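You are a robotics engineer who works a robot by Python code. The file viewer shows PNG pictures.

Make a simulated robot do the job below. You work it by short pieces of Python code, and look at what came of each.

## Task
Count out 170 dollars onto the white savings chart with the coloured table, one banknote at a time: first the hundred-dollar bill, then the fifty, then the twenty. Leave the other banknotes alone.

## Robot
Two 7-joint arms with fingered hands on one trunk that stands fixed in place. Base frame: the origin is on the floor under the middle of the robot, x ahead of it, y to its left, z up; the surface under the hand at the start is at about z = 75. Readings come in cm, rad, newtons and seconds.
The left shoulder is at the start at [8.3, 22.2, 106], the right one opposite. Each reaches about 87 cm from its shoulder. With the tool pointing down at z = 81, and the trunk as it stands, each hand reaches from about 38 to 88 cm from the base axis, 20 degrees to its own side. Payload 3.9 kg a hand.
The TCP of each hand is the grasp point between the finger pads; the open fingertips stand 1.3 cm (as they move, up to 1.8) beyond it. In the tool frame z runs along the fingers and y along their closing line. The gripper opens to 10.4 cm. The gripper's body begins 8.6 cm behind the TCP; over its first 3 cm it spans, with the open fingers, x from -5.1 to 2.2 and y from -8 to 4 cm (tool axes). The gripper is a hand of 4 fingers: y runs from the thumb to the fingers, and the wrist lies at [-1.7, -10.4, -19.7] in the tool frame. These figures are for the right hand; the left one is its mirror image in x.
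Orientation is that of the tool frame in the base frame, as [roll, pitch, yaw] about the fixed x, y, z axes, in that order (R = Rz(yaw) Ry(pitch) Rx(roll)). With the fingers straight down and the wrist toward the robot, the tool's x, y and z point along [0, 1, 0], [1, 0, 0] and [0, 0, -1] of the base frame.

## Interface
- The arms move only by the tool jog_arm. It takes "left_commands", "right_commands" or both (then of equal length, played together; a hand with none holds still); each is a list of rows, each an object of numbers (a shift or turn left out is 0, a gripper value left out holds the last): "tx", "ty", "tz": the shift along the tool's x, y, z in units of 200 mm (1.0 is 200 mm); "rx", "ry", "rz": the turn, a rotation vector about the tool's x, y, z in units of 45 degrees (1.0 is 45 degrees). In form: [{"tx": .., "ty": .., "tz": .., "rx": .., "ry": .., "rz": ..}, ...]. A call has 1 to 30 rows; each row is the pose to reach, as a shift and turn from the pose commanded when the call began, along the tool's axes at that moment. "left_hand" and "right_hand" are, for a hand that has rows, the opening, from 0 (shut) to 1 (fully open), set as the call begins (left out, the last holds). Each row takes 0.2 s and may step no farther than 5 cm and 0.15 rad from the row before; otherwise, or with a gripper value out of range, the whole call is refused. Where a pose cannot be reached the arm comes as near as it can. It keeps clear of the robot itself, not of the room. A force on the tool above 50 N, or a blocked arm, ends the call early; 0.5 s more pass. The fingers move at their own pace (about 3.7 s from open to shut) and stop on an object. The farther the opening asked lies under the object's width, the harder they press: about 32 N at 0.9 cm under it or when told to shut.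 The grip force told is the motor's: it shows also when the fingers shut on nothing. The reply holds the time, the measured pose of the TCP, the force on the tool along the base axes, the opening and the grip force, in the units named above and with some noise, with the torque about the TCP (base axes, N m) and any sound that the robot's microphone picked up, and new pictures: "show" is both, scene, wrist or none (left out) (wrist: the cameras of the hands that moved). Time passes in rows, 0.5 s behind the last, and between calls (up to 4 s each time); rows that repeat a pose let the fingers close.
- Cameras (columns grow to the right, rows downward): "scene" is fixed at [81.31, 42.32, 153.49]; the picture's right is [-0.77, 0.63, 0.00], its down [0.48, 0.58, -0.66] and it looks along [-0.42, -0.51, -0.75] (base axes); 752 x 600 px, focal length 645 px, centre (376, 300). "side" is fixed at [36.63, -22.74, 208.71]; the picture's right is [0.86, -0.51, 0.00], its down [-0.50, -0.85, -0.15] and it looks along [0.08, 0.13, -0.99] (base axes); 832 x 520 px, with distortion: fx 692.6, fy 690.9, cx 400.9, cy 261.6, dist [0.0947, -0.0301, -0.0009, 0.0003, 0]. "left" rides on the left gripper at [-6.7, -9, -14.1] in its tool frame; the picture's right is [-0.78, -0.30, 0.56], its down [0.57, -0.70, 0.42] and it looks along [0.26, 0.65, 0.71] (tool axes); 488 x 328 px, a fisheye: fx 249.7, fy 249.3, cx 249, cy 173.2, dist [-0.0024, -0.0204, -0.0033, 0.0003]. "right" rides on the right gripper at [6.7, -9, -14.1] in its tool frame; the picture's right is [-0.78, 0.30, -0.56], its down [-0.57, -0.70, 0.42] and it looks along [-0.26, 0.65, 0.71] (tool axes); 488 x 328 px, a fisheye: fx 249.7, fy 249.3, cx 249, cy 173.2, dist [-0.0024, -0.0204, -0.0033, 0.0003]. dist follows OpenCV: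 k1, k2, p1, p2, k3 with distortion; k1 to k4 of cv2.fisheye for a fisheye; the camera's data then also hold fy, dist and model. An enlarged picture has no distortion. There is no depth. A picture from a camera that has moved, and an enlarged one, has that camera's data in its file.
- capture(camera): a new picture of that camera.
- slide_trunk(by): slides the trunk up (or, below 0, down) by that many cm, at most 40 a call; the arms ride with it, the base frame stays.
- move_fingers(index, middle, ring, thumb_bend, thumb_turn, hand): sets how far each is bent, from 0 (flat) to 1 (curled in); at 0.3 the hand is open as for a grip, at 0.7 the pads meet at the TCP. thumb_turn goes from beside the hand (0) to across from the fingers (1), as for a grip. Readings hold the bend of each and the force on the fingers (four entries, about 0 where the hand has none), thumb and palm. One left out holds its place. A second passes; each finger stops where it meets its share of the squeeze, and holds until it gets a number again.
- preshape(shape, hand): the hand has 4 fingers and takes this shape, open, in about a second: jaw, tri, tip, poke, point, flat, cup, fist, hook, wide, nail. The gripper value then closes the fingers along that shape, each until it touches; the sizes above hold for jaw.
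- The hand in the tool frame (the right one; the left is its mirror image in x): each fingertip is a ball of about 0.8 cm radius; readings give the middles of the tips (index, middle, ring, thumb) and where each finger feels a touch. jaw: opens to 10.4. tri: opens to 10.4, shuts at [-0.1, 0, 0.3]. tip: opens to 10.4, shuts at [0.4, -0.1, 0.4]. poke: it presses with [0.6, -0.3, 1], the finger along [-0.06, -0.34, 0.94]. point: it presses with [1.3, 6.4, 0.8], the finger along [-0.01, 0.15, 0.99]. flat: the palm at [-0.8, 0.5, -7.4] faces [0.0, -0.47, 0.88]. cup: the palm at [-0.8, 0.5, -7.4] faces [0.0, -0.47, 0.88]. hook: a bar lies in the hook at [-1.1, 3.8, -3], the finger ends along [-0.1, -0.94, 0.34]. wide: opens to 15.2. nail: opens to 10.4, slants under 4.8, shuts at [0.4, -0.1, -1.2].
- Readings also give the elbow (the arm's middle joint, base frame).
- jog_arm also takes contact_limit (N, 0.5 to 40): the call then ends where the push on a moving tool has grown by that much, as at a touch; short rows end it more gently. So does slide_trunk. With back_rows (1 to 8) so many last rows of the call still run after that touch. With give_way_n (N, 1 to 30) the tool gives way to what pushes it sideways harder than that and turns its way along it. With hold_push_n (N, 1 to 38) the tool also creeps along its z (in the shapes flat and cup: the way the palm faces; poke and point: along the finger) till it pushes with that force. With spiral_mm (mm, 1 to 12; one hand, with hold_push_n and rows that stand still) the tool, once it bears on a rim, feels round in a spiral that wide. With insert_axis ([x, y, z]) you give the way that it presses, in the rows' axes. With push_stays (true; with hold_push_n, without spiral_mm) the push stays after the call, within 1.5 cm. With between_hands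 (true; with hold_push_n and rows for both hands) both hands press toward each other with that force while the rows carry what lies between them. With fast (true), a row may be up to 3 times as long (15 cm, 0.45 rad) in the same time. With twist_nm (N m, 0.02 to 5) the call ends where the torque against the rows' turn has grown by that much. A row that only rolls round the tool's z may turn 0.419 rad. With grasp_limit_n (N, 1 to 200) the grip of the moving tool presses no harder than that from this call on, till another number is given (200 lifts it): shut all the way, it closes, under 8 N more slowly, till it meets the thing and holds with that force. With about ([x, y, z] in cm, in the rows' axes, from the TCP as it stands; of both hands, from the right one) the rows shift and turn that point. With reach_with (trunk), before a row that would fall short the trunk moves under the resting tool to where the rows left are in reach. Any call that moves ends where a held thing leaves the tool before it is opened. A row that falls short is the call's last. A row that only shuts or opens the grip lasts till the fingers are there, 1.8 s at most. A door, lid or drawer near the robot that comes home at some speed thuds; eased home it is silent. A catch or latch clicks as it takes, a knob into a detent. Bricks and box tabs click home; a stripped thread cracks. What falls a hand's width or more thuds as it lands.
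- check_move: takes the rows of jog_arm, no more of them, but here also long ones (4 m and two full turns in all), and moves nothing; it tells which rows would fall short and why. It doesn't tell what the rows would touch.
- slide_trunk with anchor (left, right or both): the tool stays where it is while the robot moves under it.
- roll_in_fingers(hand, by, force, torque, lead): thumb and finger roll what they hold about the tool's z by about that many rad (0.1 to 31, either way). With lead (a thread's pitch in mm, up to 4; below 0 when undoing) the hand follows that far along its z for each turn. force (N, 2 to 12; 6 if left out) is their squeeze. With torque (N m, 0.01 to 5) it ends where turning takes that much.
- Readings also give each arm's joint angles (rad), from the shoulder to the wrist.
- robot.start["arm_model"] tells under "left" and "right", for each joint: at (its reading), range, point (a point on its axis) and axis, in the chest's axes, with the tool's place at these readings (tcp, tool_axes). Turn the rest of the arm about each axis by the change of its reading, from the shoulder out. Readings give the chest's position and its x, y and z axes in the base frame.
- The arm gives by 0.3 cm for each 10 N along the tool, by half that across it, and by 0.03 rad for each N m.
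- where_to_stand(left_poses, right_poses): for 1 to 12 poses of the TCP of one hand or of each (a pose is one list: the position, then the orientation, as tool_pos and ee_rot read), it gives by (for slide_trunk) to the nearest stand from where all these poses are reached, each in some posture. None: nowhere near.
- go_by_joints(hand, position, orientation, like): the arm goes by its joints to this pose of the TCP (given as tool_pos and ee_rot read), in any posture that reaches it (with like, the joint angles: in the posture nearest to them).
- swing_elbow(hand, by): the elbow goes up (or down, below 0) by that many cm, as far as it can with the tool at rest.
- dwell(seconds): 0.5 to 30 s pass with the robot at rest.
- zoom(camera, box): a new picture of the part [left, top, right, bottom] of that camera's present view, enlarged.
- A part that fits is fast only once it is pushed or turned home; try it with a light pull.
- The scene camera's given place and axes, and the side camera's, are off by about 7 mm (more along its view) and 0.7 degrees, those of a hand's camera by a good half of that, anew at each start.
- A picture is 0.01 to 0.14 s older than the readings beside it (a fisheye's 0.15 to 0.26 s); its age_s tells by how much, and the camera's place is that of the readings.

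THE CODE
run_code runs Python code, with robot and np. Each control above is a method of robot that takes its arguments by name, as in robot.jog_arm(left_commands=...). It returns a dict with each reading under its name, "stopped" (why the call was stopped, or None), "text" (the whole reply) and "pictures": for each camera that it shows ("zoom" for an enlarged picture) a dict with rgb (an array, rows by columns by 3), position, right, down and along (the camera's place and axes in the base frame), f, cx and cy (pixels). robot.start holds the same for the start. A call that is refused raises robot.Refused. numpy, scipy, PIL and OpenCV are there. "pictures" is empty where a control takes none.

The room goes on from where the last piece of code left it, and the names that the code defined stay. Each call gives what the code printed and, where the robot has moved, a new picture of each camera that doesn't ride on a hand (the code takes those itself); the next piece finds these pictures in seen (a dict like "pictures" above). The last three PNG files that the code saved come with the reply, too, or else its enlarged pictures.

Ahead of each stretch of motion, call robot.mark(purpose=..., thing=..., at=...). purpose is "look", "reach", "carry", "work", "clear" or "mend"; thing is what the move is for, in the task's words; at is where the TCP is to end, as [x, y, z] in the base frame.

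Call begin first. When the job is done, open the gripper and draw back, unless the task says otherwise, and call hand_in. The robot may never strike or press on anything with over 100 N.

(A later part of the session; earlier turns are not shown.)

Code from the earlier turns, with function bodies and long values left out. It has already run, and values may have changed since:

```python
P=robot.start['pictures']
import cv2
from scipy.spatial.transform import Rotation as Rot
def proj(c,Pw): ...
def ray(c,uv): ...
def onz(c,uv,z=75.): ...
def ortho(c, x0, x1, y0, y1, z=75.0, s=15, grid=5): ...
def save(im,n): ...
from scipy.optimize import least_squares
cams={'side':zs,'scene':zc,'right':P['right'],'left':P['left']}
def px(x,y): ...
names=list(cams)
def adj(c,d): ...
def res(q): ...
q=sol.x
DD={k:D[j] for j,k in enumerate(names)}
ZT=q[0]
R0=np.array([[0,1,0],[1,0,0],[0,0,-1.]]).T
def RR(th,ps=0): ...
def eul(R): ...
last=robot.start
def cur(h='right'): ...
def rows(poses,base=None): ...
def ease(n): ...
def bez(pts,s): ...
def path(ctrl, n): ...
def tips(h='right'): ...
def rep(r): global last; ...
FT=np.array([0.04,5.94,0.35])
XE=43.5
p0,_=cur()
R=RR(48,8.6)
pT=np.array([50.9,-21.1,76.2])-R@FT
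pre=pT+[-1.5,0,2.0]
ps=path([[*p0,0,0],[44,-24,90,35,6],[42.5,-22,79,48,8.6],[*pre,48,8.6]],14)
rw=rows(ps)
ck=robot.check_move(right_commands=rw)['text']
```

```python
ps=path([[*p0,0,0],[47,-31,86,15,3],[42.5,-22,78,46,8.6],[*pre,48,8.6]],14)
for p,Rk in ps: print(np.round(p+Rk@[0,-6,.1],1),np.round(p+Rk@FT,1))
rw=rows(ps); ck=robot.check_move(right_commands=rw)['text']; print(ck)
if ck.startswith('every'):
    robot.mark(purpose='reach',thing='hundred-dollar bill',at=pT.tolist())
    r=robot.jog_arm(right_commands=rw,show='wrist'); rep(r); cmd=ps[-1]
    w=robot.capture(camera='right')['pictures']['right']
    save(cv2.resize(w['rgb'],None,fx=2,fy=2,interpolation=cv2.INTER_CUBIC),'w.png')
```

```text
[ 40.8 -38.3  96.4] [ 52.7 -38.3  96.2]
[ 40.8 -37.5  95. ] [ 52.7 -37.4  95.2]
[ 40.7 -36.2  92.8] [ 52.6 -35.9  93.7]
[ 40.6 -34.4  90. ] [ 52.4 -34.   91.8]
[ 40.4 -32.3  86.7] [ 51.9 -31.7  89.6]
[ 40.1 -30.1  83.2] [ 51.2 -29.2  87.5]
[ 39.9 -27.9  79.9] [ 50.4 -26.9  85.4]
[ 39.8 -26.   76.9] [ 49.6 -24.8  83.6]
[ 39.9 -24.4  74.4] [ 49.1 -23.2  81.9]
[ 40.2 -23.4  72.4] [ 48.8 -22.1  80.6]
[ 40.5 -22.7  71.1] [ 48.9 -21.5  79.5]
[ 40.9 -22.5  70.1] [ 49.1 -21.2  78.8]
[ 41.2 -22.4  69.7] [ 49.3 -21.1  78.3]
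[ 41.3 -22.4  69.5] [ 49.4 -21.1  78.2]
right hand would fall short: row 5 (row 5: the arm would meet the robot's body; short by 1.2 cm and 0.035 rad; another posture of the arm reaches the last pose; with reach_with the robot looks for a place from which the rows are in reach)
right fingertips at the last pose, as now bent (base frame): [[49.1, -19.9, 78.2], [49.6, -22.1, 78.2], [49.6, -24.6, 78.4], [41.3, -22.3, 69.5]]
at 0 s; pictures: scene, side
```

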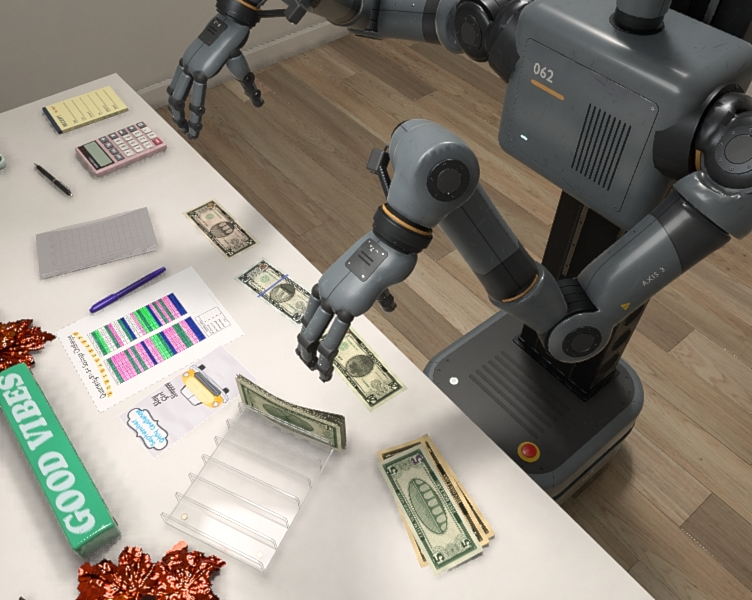

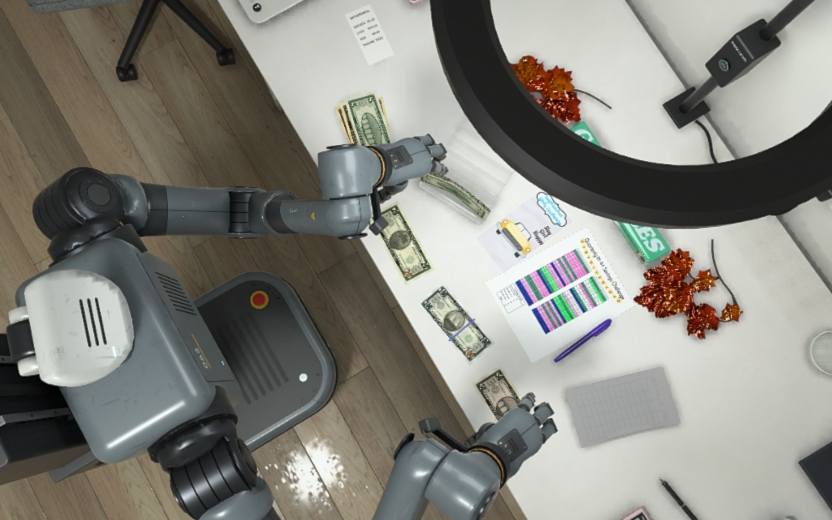

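```python
for c1,c2 in [([47,-35,86,18,3],[43,-24,78,44,8]),([47.5,-33,88,16,3],[43.5,-25,79,38,7]),([48,-37,86,20,3],[43,-26,78,44,8])]:
    ps=path([[*p0,0,0],c1,c2,[*pre,48,8.6]],14)
    rw=rows(ps); ck=robot.check_move(right_commands=rw)['text']; print(ck[:150])
    if ck.startswith('every'): break
th=np.array([p+Rk@[0,-6,.1] for p,Rk in ps]); print(th.round(1))
if ck.startswith('every') and th[th[:,2]<79][:,0].max()<41.6:
    robot.mark(purpose='reach',thing='hundred-dollar bill',at=pT.tolist())
    r=robot.jog_arm(right_commands=rw,show='wrist'); rep(r); cmd=ps[-1]
    w=robot.capture(camera='right')['pictures']['right']
    save(cv2.resize(w['rgb'],None,fx=2,fy=2,interpolation=cv2.INTER_CUBIC),'w.png')
```

```text
every row is in reach
right fingertips at the last pose, as now bent (base frame): [[49.1, -19.9, 78.2], [49.6, -22.1, 78.2], [49.6, -24.6, 78.4], [41
[[ 40.8 -38.5  96.4]
 [ 40.8 -38.1  95. ]
 [ 40.7 -37.3  92.7]
 [ 40.6 -36.1  89.9]
 [ 40.5 -34.4  86.6]
 [ 40.3 -32.4  83.2]
 [ 40.1 -30.1  79.9]
 [ 40.  -27.9  76.9]
 [ 40.1 -26.   74.4]
 [ 40.3 -24.4  72.5]
 [ 40.6 -23.4  71.1]
 [ 41.  -22.8  70.2]
 [ 41.2 -22.5  69.7]
 [ 41.3 -22.4  69.5]]
clock: 3.8
right_tool_pos: [45.19, -21.59, 73.85]
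right_ee_rot: [2.304, -0.003, 1.724]
right_wrist_force: [0.1, -0.1, 0.1]
right_wrist_torque: [0.0, -0.05, 0.0]
right_gripper_width: 10.37
right_grasp_force: 0.1
right_shape: jaw
right_bend: [0.3, 0.3, 0.3, 0.3, 0.98]
right_finger forces: [0.0, 0.0, 0.0, 0.1, 0.0, 0.0]
right_fingertips: [[1.16, 5.88, 0.31], [-1.08, 5.99, 0.39], [-3.47, 5.92, -0.02], [-0.02, -6.01, 0.08]]
right_joint angles: [-0.686, 0.094, -0.124, 2.087, -1.21, 0.202, 1.25]
right_elbow: [-9.7, -23.35, 81.64]
right joints allow a turn about the tool's z of: [0.175, -5.585]
trunk travel left (down, up): [-50.8, 43.2]
chest position: [0.0, 0.02, 105.57]
tips world [[49.13, -19.82, 78.02], [49.6, -22.01, 78.04], [49.62, -24.43, 78.25], [41.27, -22.2, 69.33]]
at 4 s; pictures: scene, side, w.png
```

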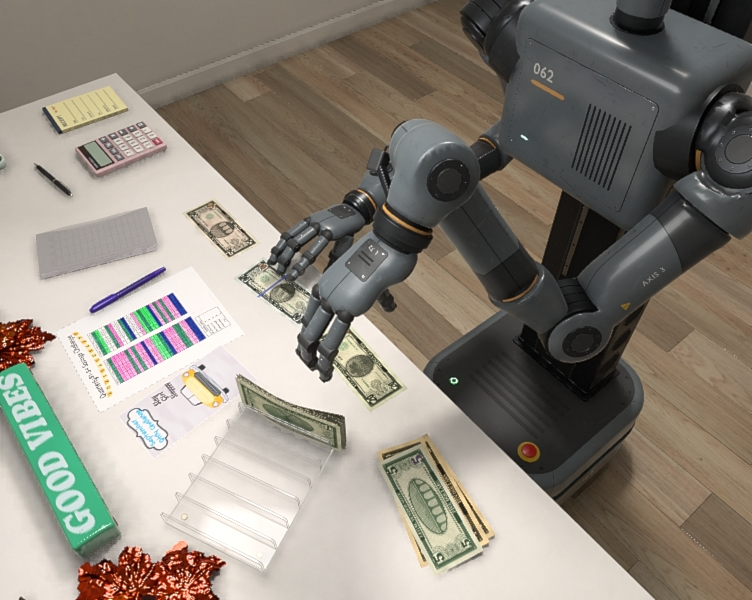

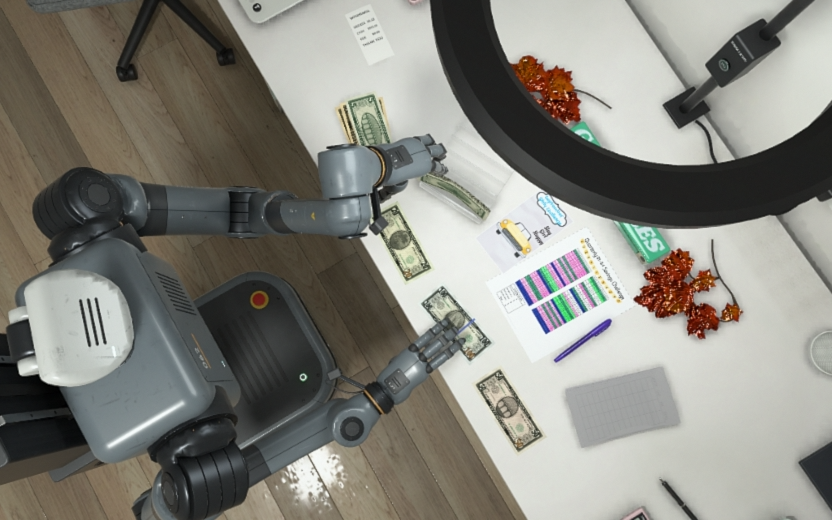

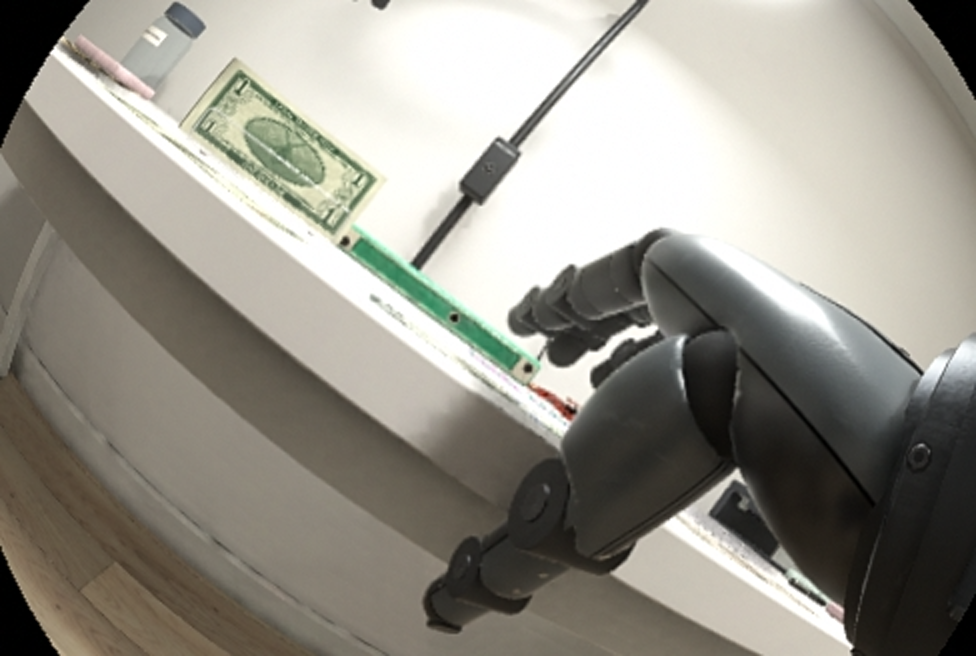

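```python
def zoomat(cam,pw,half=40):
    c0=adj(P[cam],DD[cam]); u,v=proj(c0,pw); h,wd=P[cam]['rgb'].shape[:2]
    hw=half*wd/h
    z=robot.zoom(camera=cam,box=[float(u-hw),float(v-half),float(u+hw),float(v+half)])['pictures']['zoom']
    return adj(z,DD[cam])
def overlay(c,k=1,ztab=None):
    im=cv2.resize(c['rgb'],None,fx=k,fy=k,interpolation=cv2.INTER_CUBIC) if k!=1 else c['rgb'].copy()
    for t in tips():
        u,v=proj(c,t)*k; d=t-c['position']; e=np.cross(d,c['down']); e/=np.linalg.norm(e)
        rad=np.linalg.norm(proj(c,t+.8*e)*k-[u,v])
        cv2.circle(im,(int(u*8-4),int(v*8-4)),int(rad*8),(255,0,0),1,cv2.LINE_AA,3)
    for y in np.arange(-60,20,1.):
        u,v=proj(c,[XE,y,ztab or ZT])*k
        if abs(u)<5000 and abs(v)<5000: cv2.circle(im,(int(u),int(v)),1,(0,0,255),-1)
    return im
a=zoomat('side',[47,-21,77],43); b=zoomat('scene',[47,-21,77],50)
save(overlay(a),'a.png');save(overlay(b),'b.png');save(overlay(w,2),'w.png')
print(w['position'])
```

```text
[ 27.88 -17.57  76.65]
at 4 s; pictures: a.png, b.png, w.png
```

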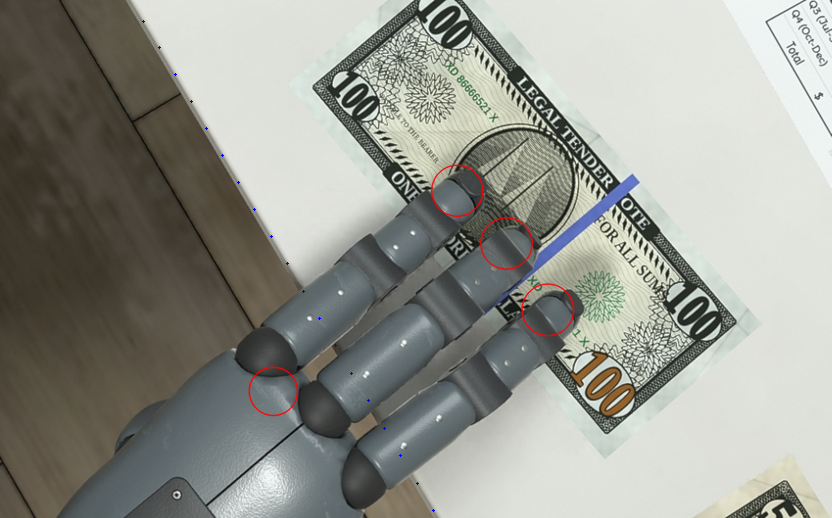

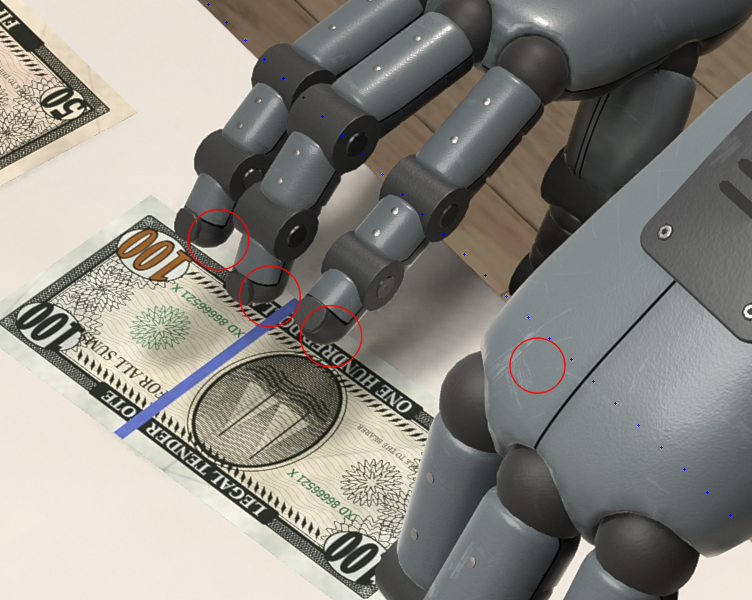

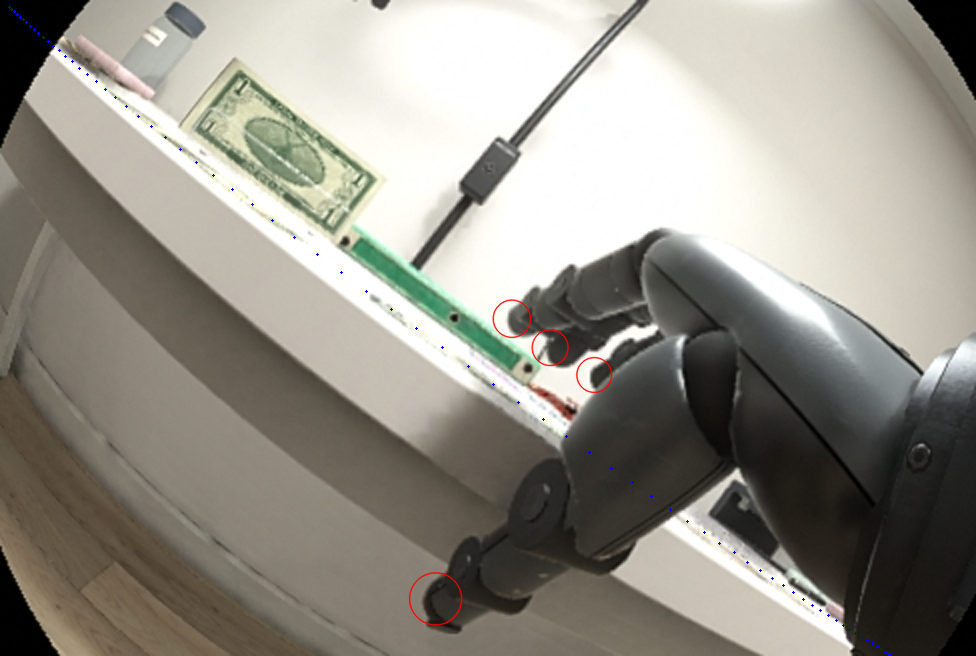

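```python
p,_=cur(); R=RR(48,8.6)
offs=[[.4,0,-.3],[.8,0,-.65],[1.15,0,-1.0],[1.35,0,-1.35],[1.42,0,-1.6]]+[[1.42,0,-1.6-.12*k] for k in range(1,11)]
ps=[(p+np.array(o),R) for o in offs]
r=robot.jog_arm(right_commands=rows(ps),contact_limit=2.0,show='wrist'); rep(r)
w=robot.capture(camera='right')['pictures']['right']
a=zoomat('side',[47,-21,77],43); b=zoomat('scene',[47,-21,77],50)
save(overlay(a),'a.png');save(overlay(b),'b.png');save(overlay(w,2,75.0),'w.png')
```

```text
clock: 7.3
right_tool_pos: [46.63, -21.81, 71.58]
right_ee_rot: [2.302, -0.001, 1.723]
right_wrist_force: [0.6, 0.2, 2.5]
right_wrist_torque: [-0.01, -0.12, 0.02]
right_gripper_width: 10.39
right_grasp_force: 0.0
right_shape: jaw
right_bend: [0.3, 0.3, 0.3, 0.3, 0.98]
right_finger forces: [0.1, 0.2, 0.0, 0.0, 0.0, 0.1]
right_fingertips: [[1.16, 5.88, 0.31], [-1.08, 5.99, 0.39], [-3.47, 5.92, -0.02], [-0.02, -6.01, 0.08]]
right_joint angles: [-0.63, 0.037, -0.108, 1.993, -1.147, 0.239, 1.141]
right_elbow: [-8.28, -21.68, 80.5]
right joints allow a turn about the tool's z of: [0.175, -5.585]
trunk travel left (down, up): [-50.8, 43.2]
chest position: [-0.02, 0.02, 105.55]
stopped in row 15 (right hand): the force on the tool changed by as much as was asked; the commanded pose now lies on the row's line, as far along as the tool got
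tips world [[50.56, -20.04, 75.75], [51.04, -22.23, 75.78], [51.05, -24.65, 76.0], [42.72, -22.42, 67.05]]
at 7 s; pictures: scene, side, a.png, b.png, w.png
```

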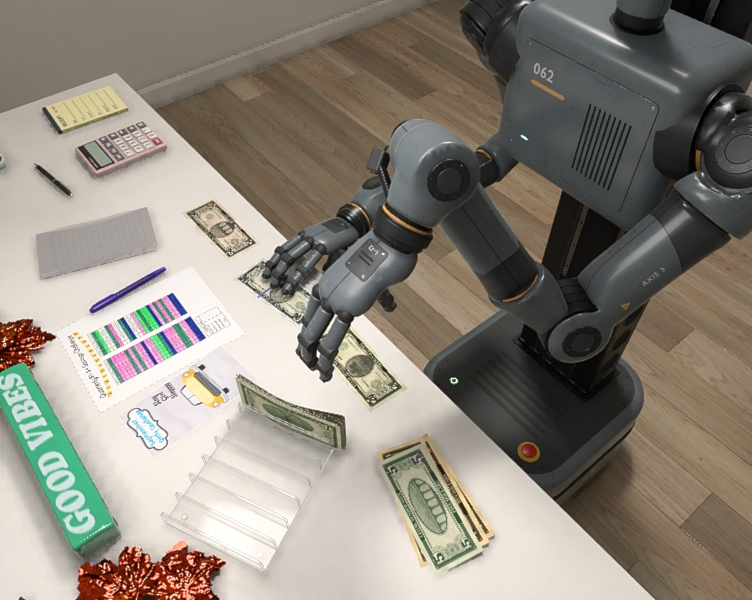

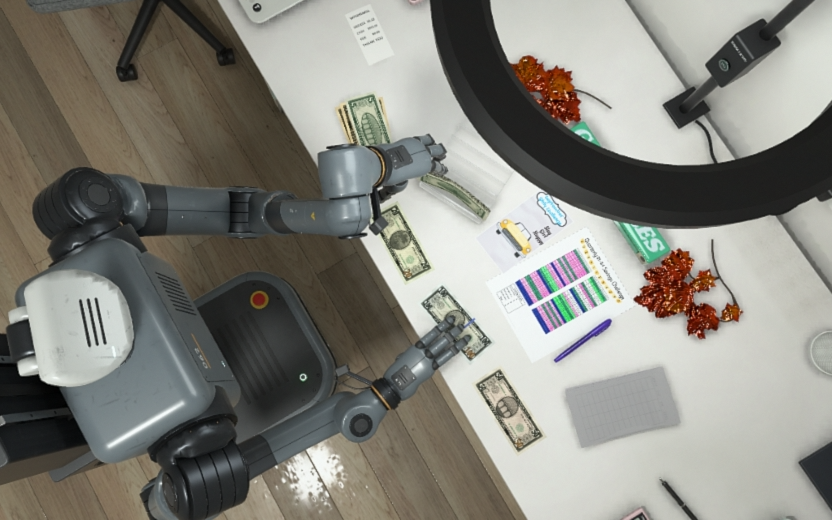

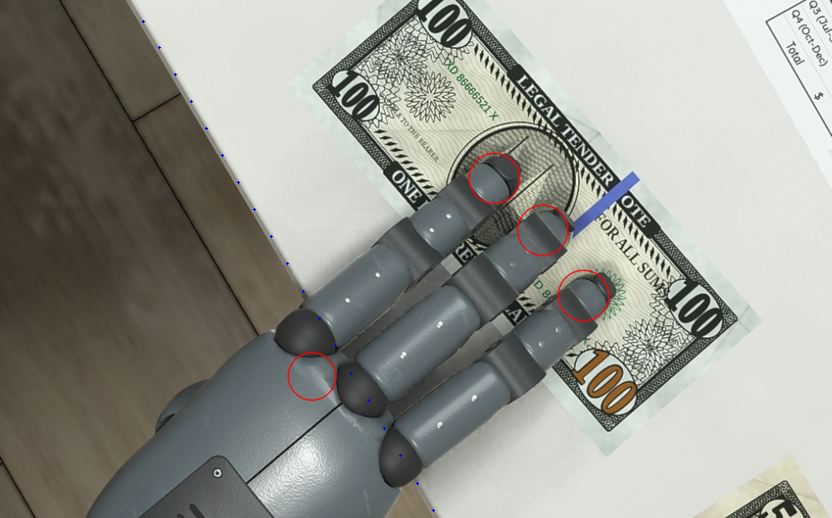

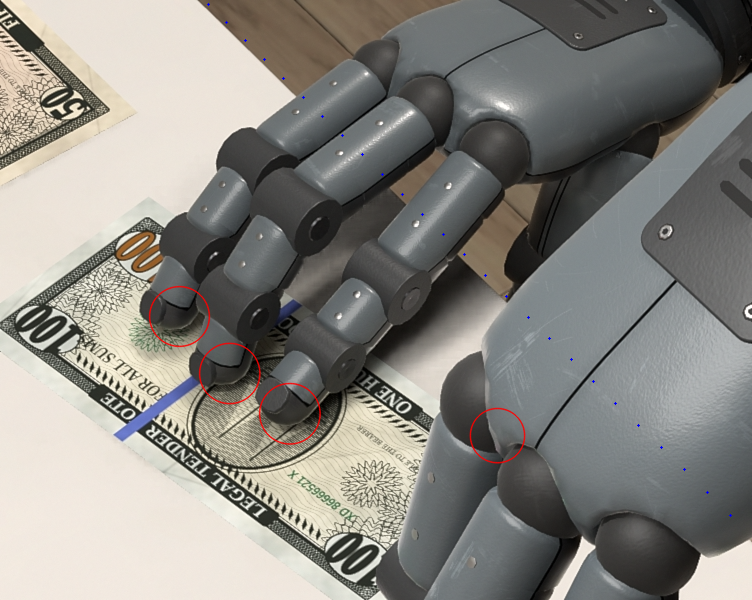

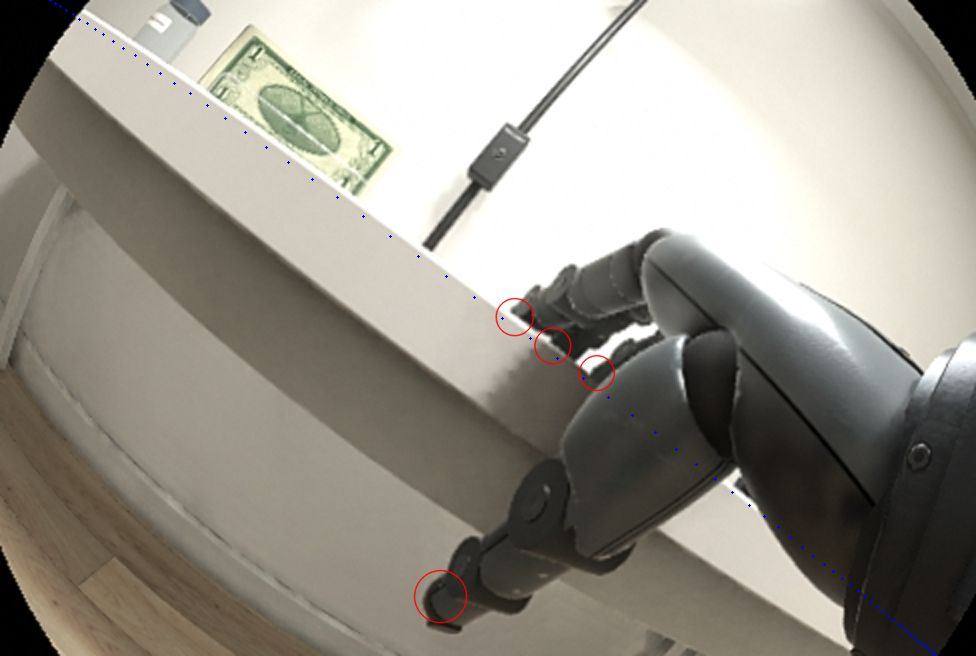

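```python
# refit cameras with the touch
tw=tips(); extra=[('side',a,[(494,178),(545,228),(585,295)]),('scene',b,[(285,407),(223,367),(173,310)])]
eo=[]
for k,c,uvs in extra:
    for t,uv in zip(tw,uvs):
        d=ray(c,uv)[0]; d=Rot.from_rotvec(DD[k][3:]).inv().apply(d)
        eo.append((k,t,proj(cams[k],cams[k]['position']+100*d)))
def res2(q):
    D=q[1:25].reshape(4,6); C={k:adj(cams[k],D[j]) for j,k in enumerate(names)}
    return np.concatenate([res(q),[(q[0]-75.05)/.03]]+[(proj(C[k],t)-uv)/.7 for k,t,uv in eo])
q=least_squares(res2,q,loss='soft_l1').x; D=q[1:25].reshape(4,6); DD={k:D[j] for j,k in enumerate(names)}; ZT=75.05
p,Rc=cur(); f0=p+Rc@FT; print(f0)
f1=np.array([44.25,-21.1,f0[2]])
ps=[]
for s in ease(12):
    Rk=Rot.from_euler('z',-8.6*s,degrees=True).as_matrix()@Rc
    ps.append((f0+(f1-f0)*s-Rk@FT,Rk))
robot.mark(purpose='work',thing='hundred-dollar bill',at=ps[-1][0].tolist())
r=robot.jog_arm(right_commands=rows(ps),hold_push_n=3,insert_axis=(Rc.T@[0,0,-1]).tolist()); rep(r)
w=robot.capture(camera='right')['pictures']['right']
a=zoomat('side',[45,-21,75],50); b=zoomat('scene',[44,-21,75],50)
save(overlay(a),'a.png');save(overlay(b),'b.png');save(overlay(w,2),'w.png')
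```

```text
[ 50.80276331 -21.13370892  75.76788452]
clock: 8.9
right_tool_pos: [44.85, -21.54, 71.55]
right_ee_rot: [2.295, 0.001, 1.679]
right_wrist_force: [0.1, 0.4, 1.2]
right_wrist_torque: [-0.01, -0.01, 0.0]
right_gripper_width: 10.35
right_grasp_force: 0.0
right_shape: jaw
right_bend: [0.3, 0.3, 0.3, 0.3, 0.98]
right_finger forces: [0.1, 0.0, 0.0, 0.1, 0.0, 0.0]
right_fingertips: [[1.16, 5.88, 0.31], [-1.08, 5.99, 0.39], [-3.47, 5.92, -0.02], [-0.02, -6.01, 0.08]]
right_joint angles: [-0.716, -0.073, -0.12, 2.032, -1.141, 0.274, 1.038]
right_elbow: [-9.83, -18.26, 81.66]
right joints allow a turn about the tool's z of: [0.0, -5.585]
trunk travel left (down, up): [-50.8, 43.2]
chest position: [0.0, 0.0, 105.55]
stops so far: 1
stopped in row 6 (right hand): the arm was blocked (hand on something outside); the commanded pose is now the measured one
tips world [[48.83, -19.94, 75.75], [49.2, -22.15, 75.78], [49.11, -24.56, 76.0], [40.95, -21.99, 67.0]]
at 9 s; pictures: scene, side, a.png, b.png, w.png
```

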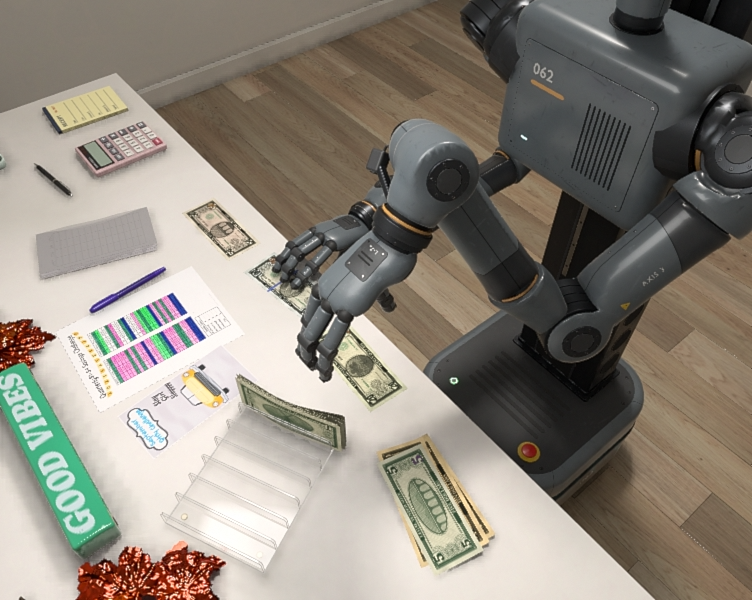

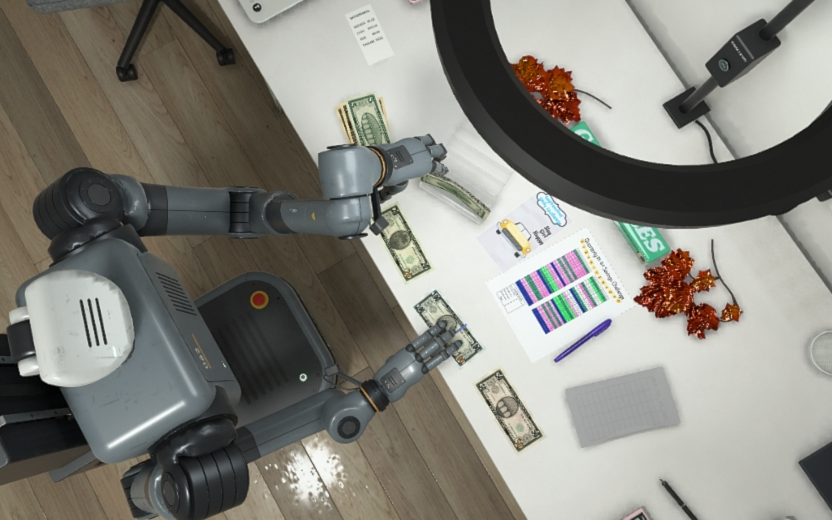

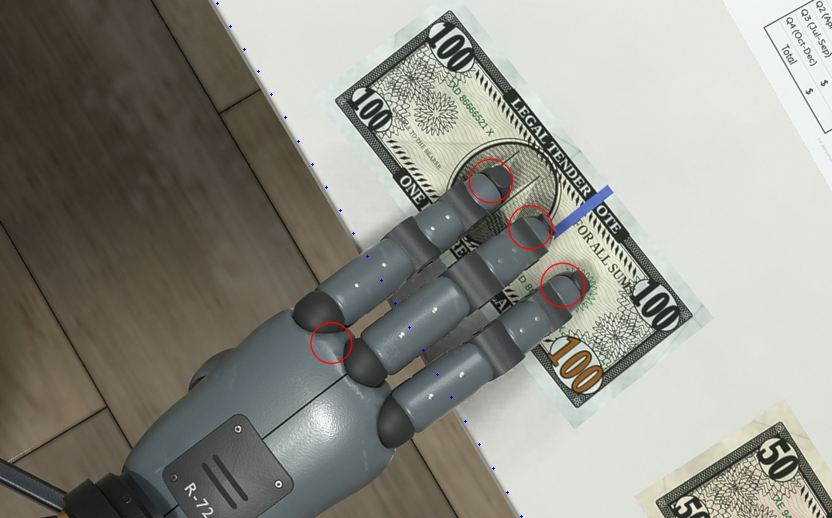

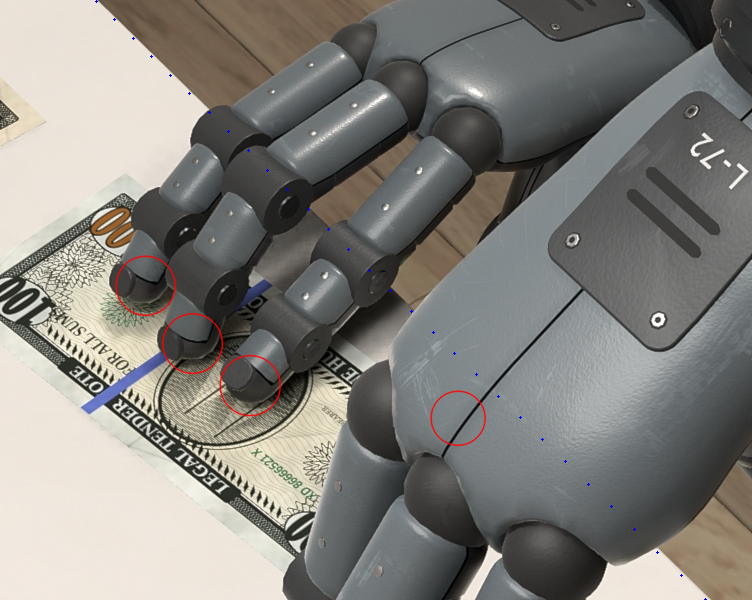

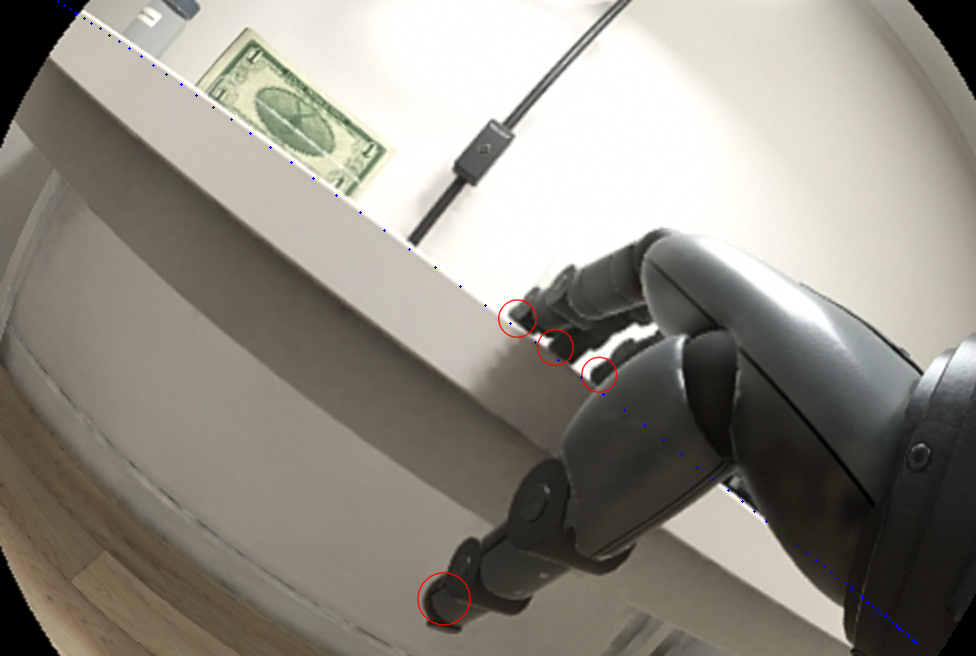

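```python
a=zoomat('side',[-5,-20,82],70); b=zoomat('scene',[0,-20,80],100)
save(a['rgb'],'a.png');save(b['rgb'],'b.png')
p,Rc=cur(); f0=p+Rc@FT
f1=np.array([44.25,-21.1,f0[2]])
yaw0=np.degrees(last['right_ee_rot'][2])-90
for dy in (-yaw0,0):
    ps=[]
    for s in ease(10):
        Rk=Rot.from_euler('z',dy*s,degrees=True).as_matrix()@Rc
        ps.append((f0+(f1-f0)*s-Rk@FT,Rk))
    print(robot.check_move(right_commands=rows(ps))['text'])
AM=robot.start['arm_model']
def fk(qj,h='right'):
    m=AM[h]; pts=[np.array(p,float) for p in m['point']]+[np.array(m['tcp'],float)]; ax=[np.array(a,float) for a in m['axis']]; T=np.array(m['tool_axes']).T
    for i in range(7):
        Rj=Rot.from_rotvec(ax[i]/np.linalg.norm(ax[i])*(qj[i]-m['at'][i])).as_matrix()
        for j in range(i+1,8): pts[j]=pts[i]+Rj@(pts[j]-pts[i])
        for j in range(i+1,7): ax[j]=Rj@ax[j]
        T=Rj@T
    return np.array(pts)+np.array(last['chest position']),T
print(fk(last['right_joint angles'])[0].round(1))
def ik(p,R,q0,q2=None,h='right'):
    lo,hi=np.array(AM[h]['range']).T
    def f(qj):
        pts,T=fk(qj,h); return np.r_[pts[7]-p,20*Rot.from_matrix(R.T@T).as_rotvec(),.05*(qj-q0),0 if q2 is None else 20*(qj[1]-q2)]
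    return least_squares(f,np.clip(q0,lo+1e-3,hi-1e-3),bounds=(lo,hi)).x
qq=np.array(last['right_joint angles'])
for q2 in (-.2,0,.2,.4,.6,.8,1.0):
    qq=ik(p,Rc,qq,q2); print(qq.round(2),fk(qq)[0][3].round(1))
```

```text
Traceback (most recent call last):
  File "code13", line 2, in <module>
    a=zoomat('side',[-5,-20,82],70); b=zoomat('scene',[0,-20,80],100)
  File "code10", line 5, in zoomat
    z=robot.zoom(camera=cam,box=[float(u-hw),float(v-half),float(u+hw),float(v+half)])['pictures']['zoom']
      ~~~~~~~~~~^^^^^^^^^^^^^^^^^^^^^^^^^^^^^^^^^^^^^^^^^^^^^^^^^^^^^^^^^^^^^^^^^^^^^^
Refused: 548.6778435720571 is not a number from 0 to 520
at 9 s; pictures: none, as the robot has not moved
```

```python
a=robot.zoom(camera='side',box=[90,360,346,520])['pictures']['zoom']; b=zoomat('scene',[0,-20,80],100)
save(a['rgb'],'a.png');save(b['rgb'],'b.png')
p,Rc=cur(); f0=p+Rc@FT
f1=np.array([44.25,-21.1,f0[2]])
yaw0=np.degrees(last['right_ee_rot'][2])-90
for dy in (-yaw0,0):
    ps=[]
    for s in ease(10):
        Rk=Rot.from_euler('z',dy*s,degrees=True).as_matrix()@Rc
        ps.append((f0+(f1-f0)*s-Rk@FT,Rk))
    print(robot.check_move(right_commands=rows(ps))['text'])
AM=robot.start['arm_model']
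def fk(qj,h='right'):
    m=AM[h]; pts=[np.array(p,float) for p in m['point']]+[np.array(m['tcp'],float)]; ax=[np.array(a,float) for a in m['axis']]; T=np.array(m['tool_axes']).T
    for i in range(7):
        Rj=Rot.from_rotvec(ax[i]/np.linalg.norm(ax[i])*(qj[i]-m['at'][i])).as_matrix()
        for j in range(i+1,8): pts[j]=pts[i]+Rj@(pts[j]-pts[i])
        for j in range(i+1,7): ax[j]=Rj@ax[j]
        T=Rj@T
    return np.array(pts)+np.array(last['chest position']),T
print(fk(last['right_joint angles'])[0].round(1))
def ik(p,R,q0,q2=None,h='right'):
    lo,hi=np.array(AM[h]['range']).T
    def f(qj):
        pts,T=fk(qj,h); return np.r_[pts[7]-p,20*Rot.from_matrix(R.T@T).as_rotvec(),.05*(qj-q0),0 if q2 is None else 20*(qj[1]-q2)]
    return least_squares(f,np.clip(q0,lo+1e-3,hi-1e-3),bounds=(lo,hi)).x
qq=np.array(last['right_joint angles'])
for q2 in (-.2,0,.2,.4,.6,.8,1.0):
    qq=ik(p,Rc,qq,q2); print(qq.round(2),fk(qq)[0][3].round(1))
```

```text
every row is in reach
right fingertips at the last pose, as now bent (base frame): [[44.1, -20.0, 75.8], [44.3, -22.3, 75.8], [44.0, -24.6, 76.1], [36.1, -21.2, 67.0]]
every row is in reach
right fingertips at the last pose, as now bent (base frame): [[44.0, -20.0, 75.8], [44.4, -22.2, 75.8], [44.4, -24.6, 76.1], [36.1, -22.0, 67.0]]
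[[  7.  -15.3 105.6]
 [  5.6 -22.1 106. ]
 [  0.3 -20.9  99.3]
 [ -9.7 -18.3  81.7]
 [  0.2 -19.5  76.4]
 [ 23.4 -25.5  76.8]
 [ 28.9 -25.   76.4]
 [ 44.8 -21.6  71.6]]
[-0.71 -0.2  -0.04  2.02 -1.33  0.4   1.15] [ -8.7 -15.   81.8]
[-0.71 -0.   -0.17  2.05 -0.97  0.2   0.9 ] [-10.  -20.2  81.6]
[-0.7   0.18 -0.29  2.21  0.01 -0.    0.02] [-10.7 -25.1  82.2]
[-0.68  0.42 -0.05  2.26  2.86  0.04 -2.51] [-10.  -32.4  83.7]
[-0.64  0.6  -0.14  2.35  2.34  0.23 -1.9 ] [ -8.5 -37.   85.5]
[-0.58  0.8  -0.27  2.37  2.12  0.43 -1.59] [ -5.8 -41.6  87.7]
[-0.48  1.   -0.4   2.39  2.07  0.62 -1.42] [ -2.  -45.5  90.4]
at 9 s; pictures: scene, side, a.png, b.png
```

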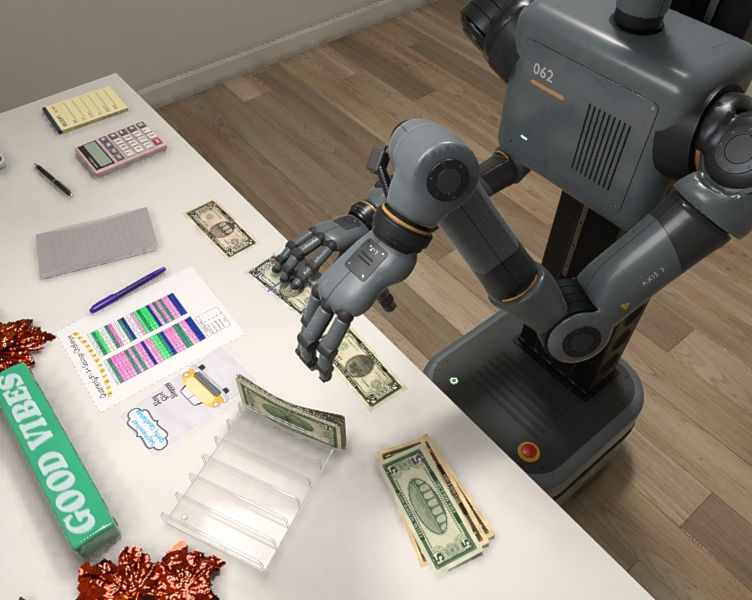

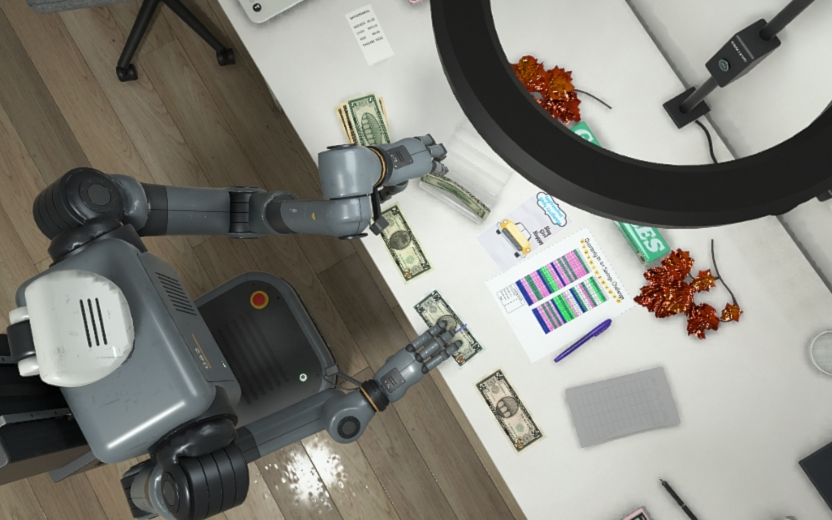

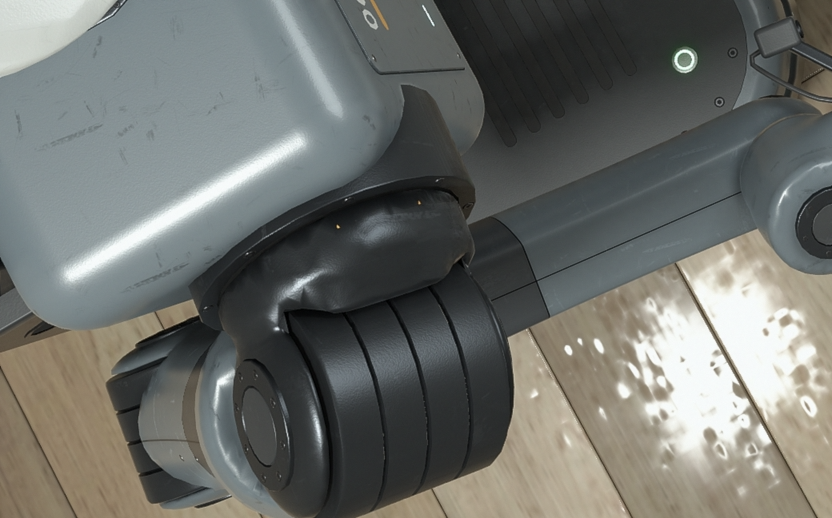

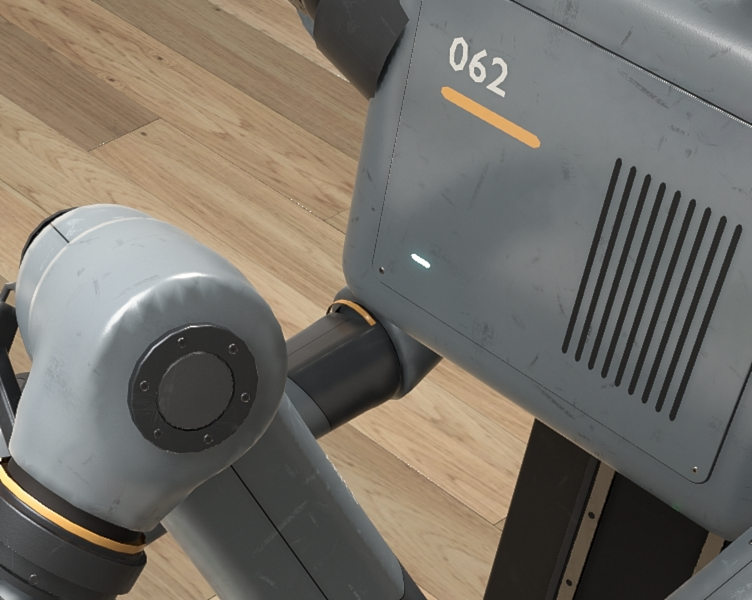

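```python
keys={'now':(p,Rc),'dragend':(np.array([44.25,-21.1,75.77])-RR(48)@FT,RR(48)),'pinch':(np.array([42.4,-21.1,75.5]),RR(60)),'lift':(np.array([44,-21.1,83]),RR(50)),'place':(np.array([75,-26.4,80.]),RR(25)),'p50':(np.array([51,-40.1,75.77])-RR(48)@FT,RR(48)),'p20':(np.array([42.4,-2.3,75.5]),RR(60)),'d20':(np.array([44.25,-2.3,75.77])-RR(48)@FT,RR(48))}
for dz in (10,15,20):
    print('dz',dz)
    for k,(pp,Rk) in keys.items():
        for q2 in (0.1,0.4):
            qq=ik(pp-[0,0,dz],Rk,np.array([-.3,q2,0,1.5,0,.5,0]),q2); print('  ',k,qq.round(2),(fk(qq)[0][3]+[0,0,dz]).round(1))
```

```text
dz 10
   now [-0.62  0.1  -0.28  1.86  0.02  0.24 -0.04] [ -8.3 -23.2  90.5]
   now [-0.58  0.4  -0.35  2.04  1.17  0.24 -0.96] [ -7.7 -31.6  91.9]
   dragend [-0.79  0.1  -0.35  2.03  0.47  0.26 -0.53] [-12.5 -22.1  93.3]
   dragend [-0.72  0.4  -0.41  2.12  1.22  0.39 -1.08] [-11.4 -30.7  94.1]
   pinch [-0.72  0.1  -0.36  1.95  0.28  0.48 -0.35] [-10.9 -22.5  92.2]
   pinch [-0.65  0.4  -0.47  2.04  0.88  0.57 -0.78] [ -9.7 -30.9  93. ]
   lift [-0.79  0.07 -0.31  2.31  0.38  0.   -0.46] [-12.3 -21.3  93.2]
   lift [-0.72  0.4  -0.14  2.4   2.33  0.22 -2.05] [-11.2 -31.5  94.2]
   place [ 0.45  0.1   0.04  1.28  0.   -0.63  0.12] [ 22.8 -24.   90.9]
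   place [ 0.44  0.4  -0.32  1.29  0.02 -0.58  0.56] [ 22.6 -31.5  92.5]
   p50 [-0.42  0.1   0.24  1.53 -0.72  0.49  0.85] [ -2.9 -25.4  88.3]
   p50 [-0.51  0.4  -0.04  1.69  0.19  0.3   0.2 ] [ -5.3 -32.7  91.2]
   p20 [-0.55  0.1  -0.8   1.89  0.91  0.69 -1.18] [ -6.8 -22.1  89.7]
   p20 [-0.24  0.4  -1.02  1.94  1.38  1.02 -1.38] [  1.1 -31.1  88.4]
   d20 [-0.62  0.1  -0.76  1.96  1.21  0.57 -1.44] [ -8.7 -21.8  90.7]
   d20 [-0.31  0.4  -0.97  1.99  1.59  0.93 -1.53] [ -1.  -31.   88.9]
dz 15
   now [-0.55  0.1  -0.27  1.67  0.07  0.37 -0.07] [ -6.3 -23.5  94.5]
   now [-0.5   0.4  -0.44  1.81  0.92  0.39 -0.7 ] [ -5.4 -31.7  95.8]
   dragend [-0.7   0.1  -0.35  1.81  0.39  0.39 -0.42] [-10.4 -22.6  96.8]
   dragend [-0.63  0.4  -0.48  1.91  1.06  0.51 -0.88] [ -9.  -31.   97.5]
   pinch [-0.64  0.1  -0.35  1.74  0.27  0.61 -0.31] [ -8.8 -22.9  95.8]
   pinch [-0.56  0.4  -0.53  1.84  0.83  0.7  -0.69] [ -7.3 -31.2  96.6]
   lift [-0.75  0.1  -0.19  2.27  1.61  0.   -1.58] [-11.6 -22.8  97.7]
   lift [-0.68  0.4  -0.28  2.28  1.77  0.27 -1.57] [-10.2 -31.3  98.5]
   place [ 0.45  0.1   0.02  1.13 -0.02 -0.48  0.15] [ 22.8 -24.   95.9]
   place [ 0.45  0.4  -0.4   1.12 -0.09 -0.43  0.72] [ 22.9 -31.2  97.6]
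   p50 [-0.35  0.1   0.23  1.35 -0.57  0.57  0.66] [ -0.9 -25.6  92.7]
   p50 [-0.43  0.4  -0.1   1.5   0.25  0.43  0.13] [ -3.1 -32.8  95.3]
   p20 [-0.45  0.1  -0.81  1.68  0.88  0.81 -1.05] [ -4.3 -22.4  93.6]
   p20 [-0.11  0.4  -1.12  1.74  1.4   1.16 -1.26] [  4.9 -31.1  92.9]
   d20 [-0.53  0.1  -0.77  1.76  1.12  0.66 -1.26] [ -6.2 -22.2  94.4]
   d20 [-0.19  0.4  -1.07  1.8   1.58  1.04 -1.37] [  2.6 -31.1  93.2]
dz 20
   now [-0.45  0.1  -0.28  1.44  0.11  0.5  -0.1 ] [ -3.7 -23.8  98.4]
   now [-0.39  0.4  -0.52  1.58  0.85  0.54 -0.57] [ -2.4 -31.8  99.6]
   dragend [-0.6   0.1  -0.35  1.58  0.37  0.53 -0.37] [ -7.7 -23.1 100.2]
   dragend [-0.51  0.4  -0.56  1.68  0.99  0.64 -0.75] [ -6.  -31.3 100.9]
   pinch [-0.54  0.1  -0.35  1.51  0.29  0.74 -0.29] [ -6.  -23.3  99.4]
   pinch [-0.45  0.4  -0.6   1.61  0.83  0.84 -0.62] [ -4.2 -31.4 100.2]
   lift [-0.69  0.1  -0.32  2.04  0.68  0.2  -0.71] [-10.  -22.8 101.5]
   lift [-0.62  0.4  -0.38  2.11  1.38  0.37 -1.19] [ -8.6 -31.3 102.4]
   place [ 0.48  0.1   0.01  0.92 -0.06 -0.31  0.2 ] [ 23.7 -23.8 101.4]
   place [ 0.5   0.4  -0.52  0.86 -0.38 -0.24  1.12] [ 24.2 -30.7 103.2]
   p50 [-0.25  0.1   0.24  1.11 -0.48  0.69  0.53] [  2.1 -25.8  97.1]
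   p50 [-0.32  0.4  -0.17  1.27  0.31  0.57  0.09] [ -0.1 -32.9  99.4]
   p20 [-0.33  0.1  -0.85  1.45  0.91  0.95 -0.96] [ -0.8 -22.7  97.5]
   p20 [ 0.19  0.4  -1.43  1.51  1.65  1.46 -1.13] [ 13.4 -30.6  98.4]
   d20 [-0.4   0.1  -0.81  1.53  1.09  0.79 -1.1 ] [ -2.8 -22.6  98.1]
   d20 [ 0.04  0.4  -1.29  1.57  1.7   1.25 -1.21] [  9.1 -30.9  97.9]
at 9 s; pictures: none, as the robot has not moved
```

```python
robot.mark(purpose='mend',thing='hundred-dollar bill',at=cur()[0].tolist())
r=robot.slide_trunk(by=16,anchor='right'); rep(r); print(r['left_tool_pos'])
a=zoomat('side',[45,-21,75],50)
save(overlay(a),'a.png')
```

```text
clock: 9.7
right_tool_pos: [44.83, -21.52, 71.53]
right_ee_rot: [2.297, 0.002, 1.679]
right_wrist_force: [-0.1, -0.5, 0.9]
right_wrist_torque: [0.02, -0.01, 0.0]
right_gripper_width: 10.36
right_grasp_force: 0.0
right_shape: jaw
right_bend: [0.3, 0.3, 0.3, 0.3, 0.98]
right_finger forces: [0.1, 0.0, 0.1, 0.1, 0.0, 0.0]
right_fingertips: [[1.16, 5.88, 0.31], [-1.08, 5.99, 0.39], [-3.47, 5.92, -0.02], [-0.02, -6.01, 0.08]]
right_joint angles: [-0.714, -0.087, -0.115, 2.019, -1.14, 0.286, 1.026]
right_elbow: [-9.72, -17.76, 82.32]
right hand out of reach, approached as far as the arm can: row 1
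trunk travel left (down, up): [-51.2, 42.8]
chest position: [-0.01, 0.05, 105.84]
stops so far: 1
tips world [[48.82, -19.91, 75.72], [49.19, -22.12, 75.75], [49.1, -24.54, 75.98], [40.93, -21.97, 66.98]]
[55.17, 3.75, 93.29]
at 10 s; pictures: scene, side, a.png
```

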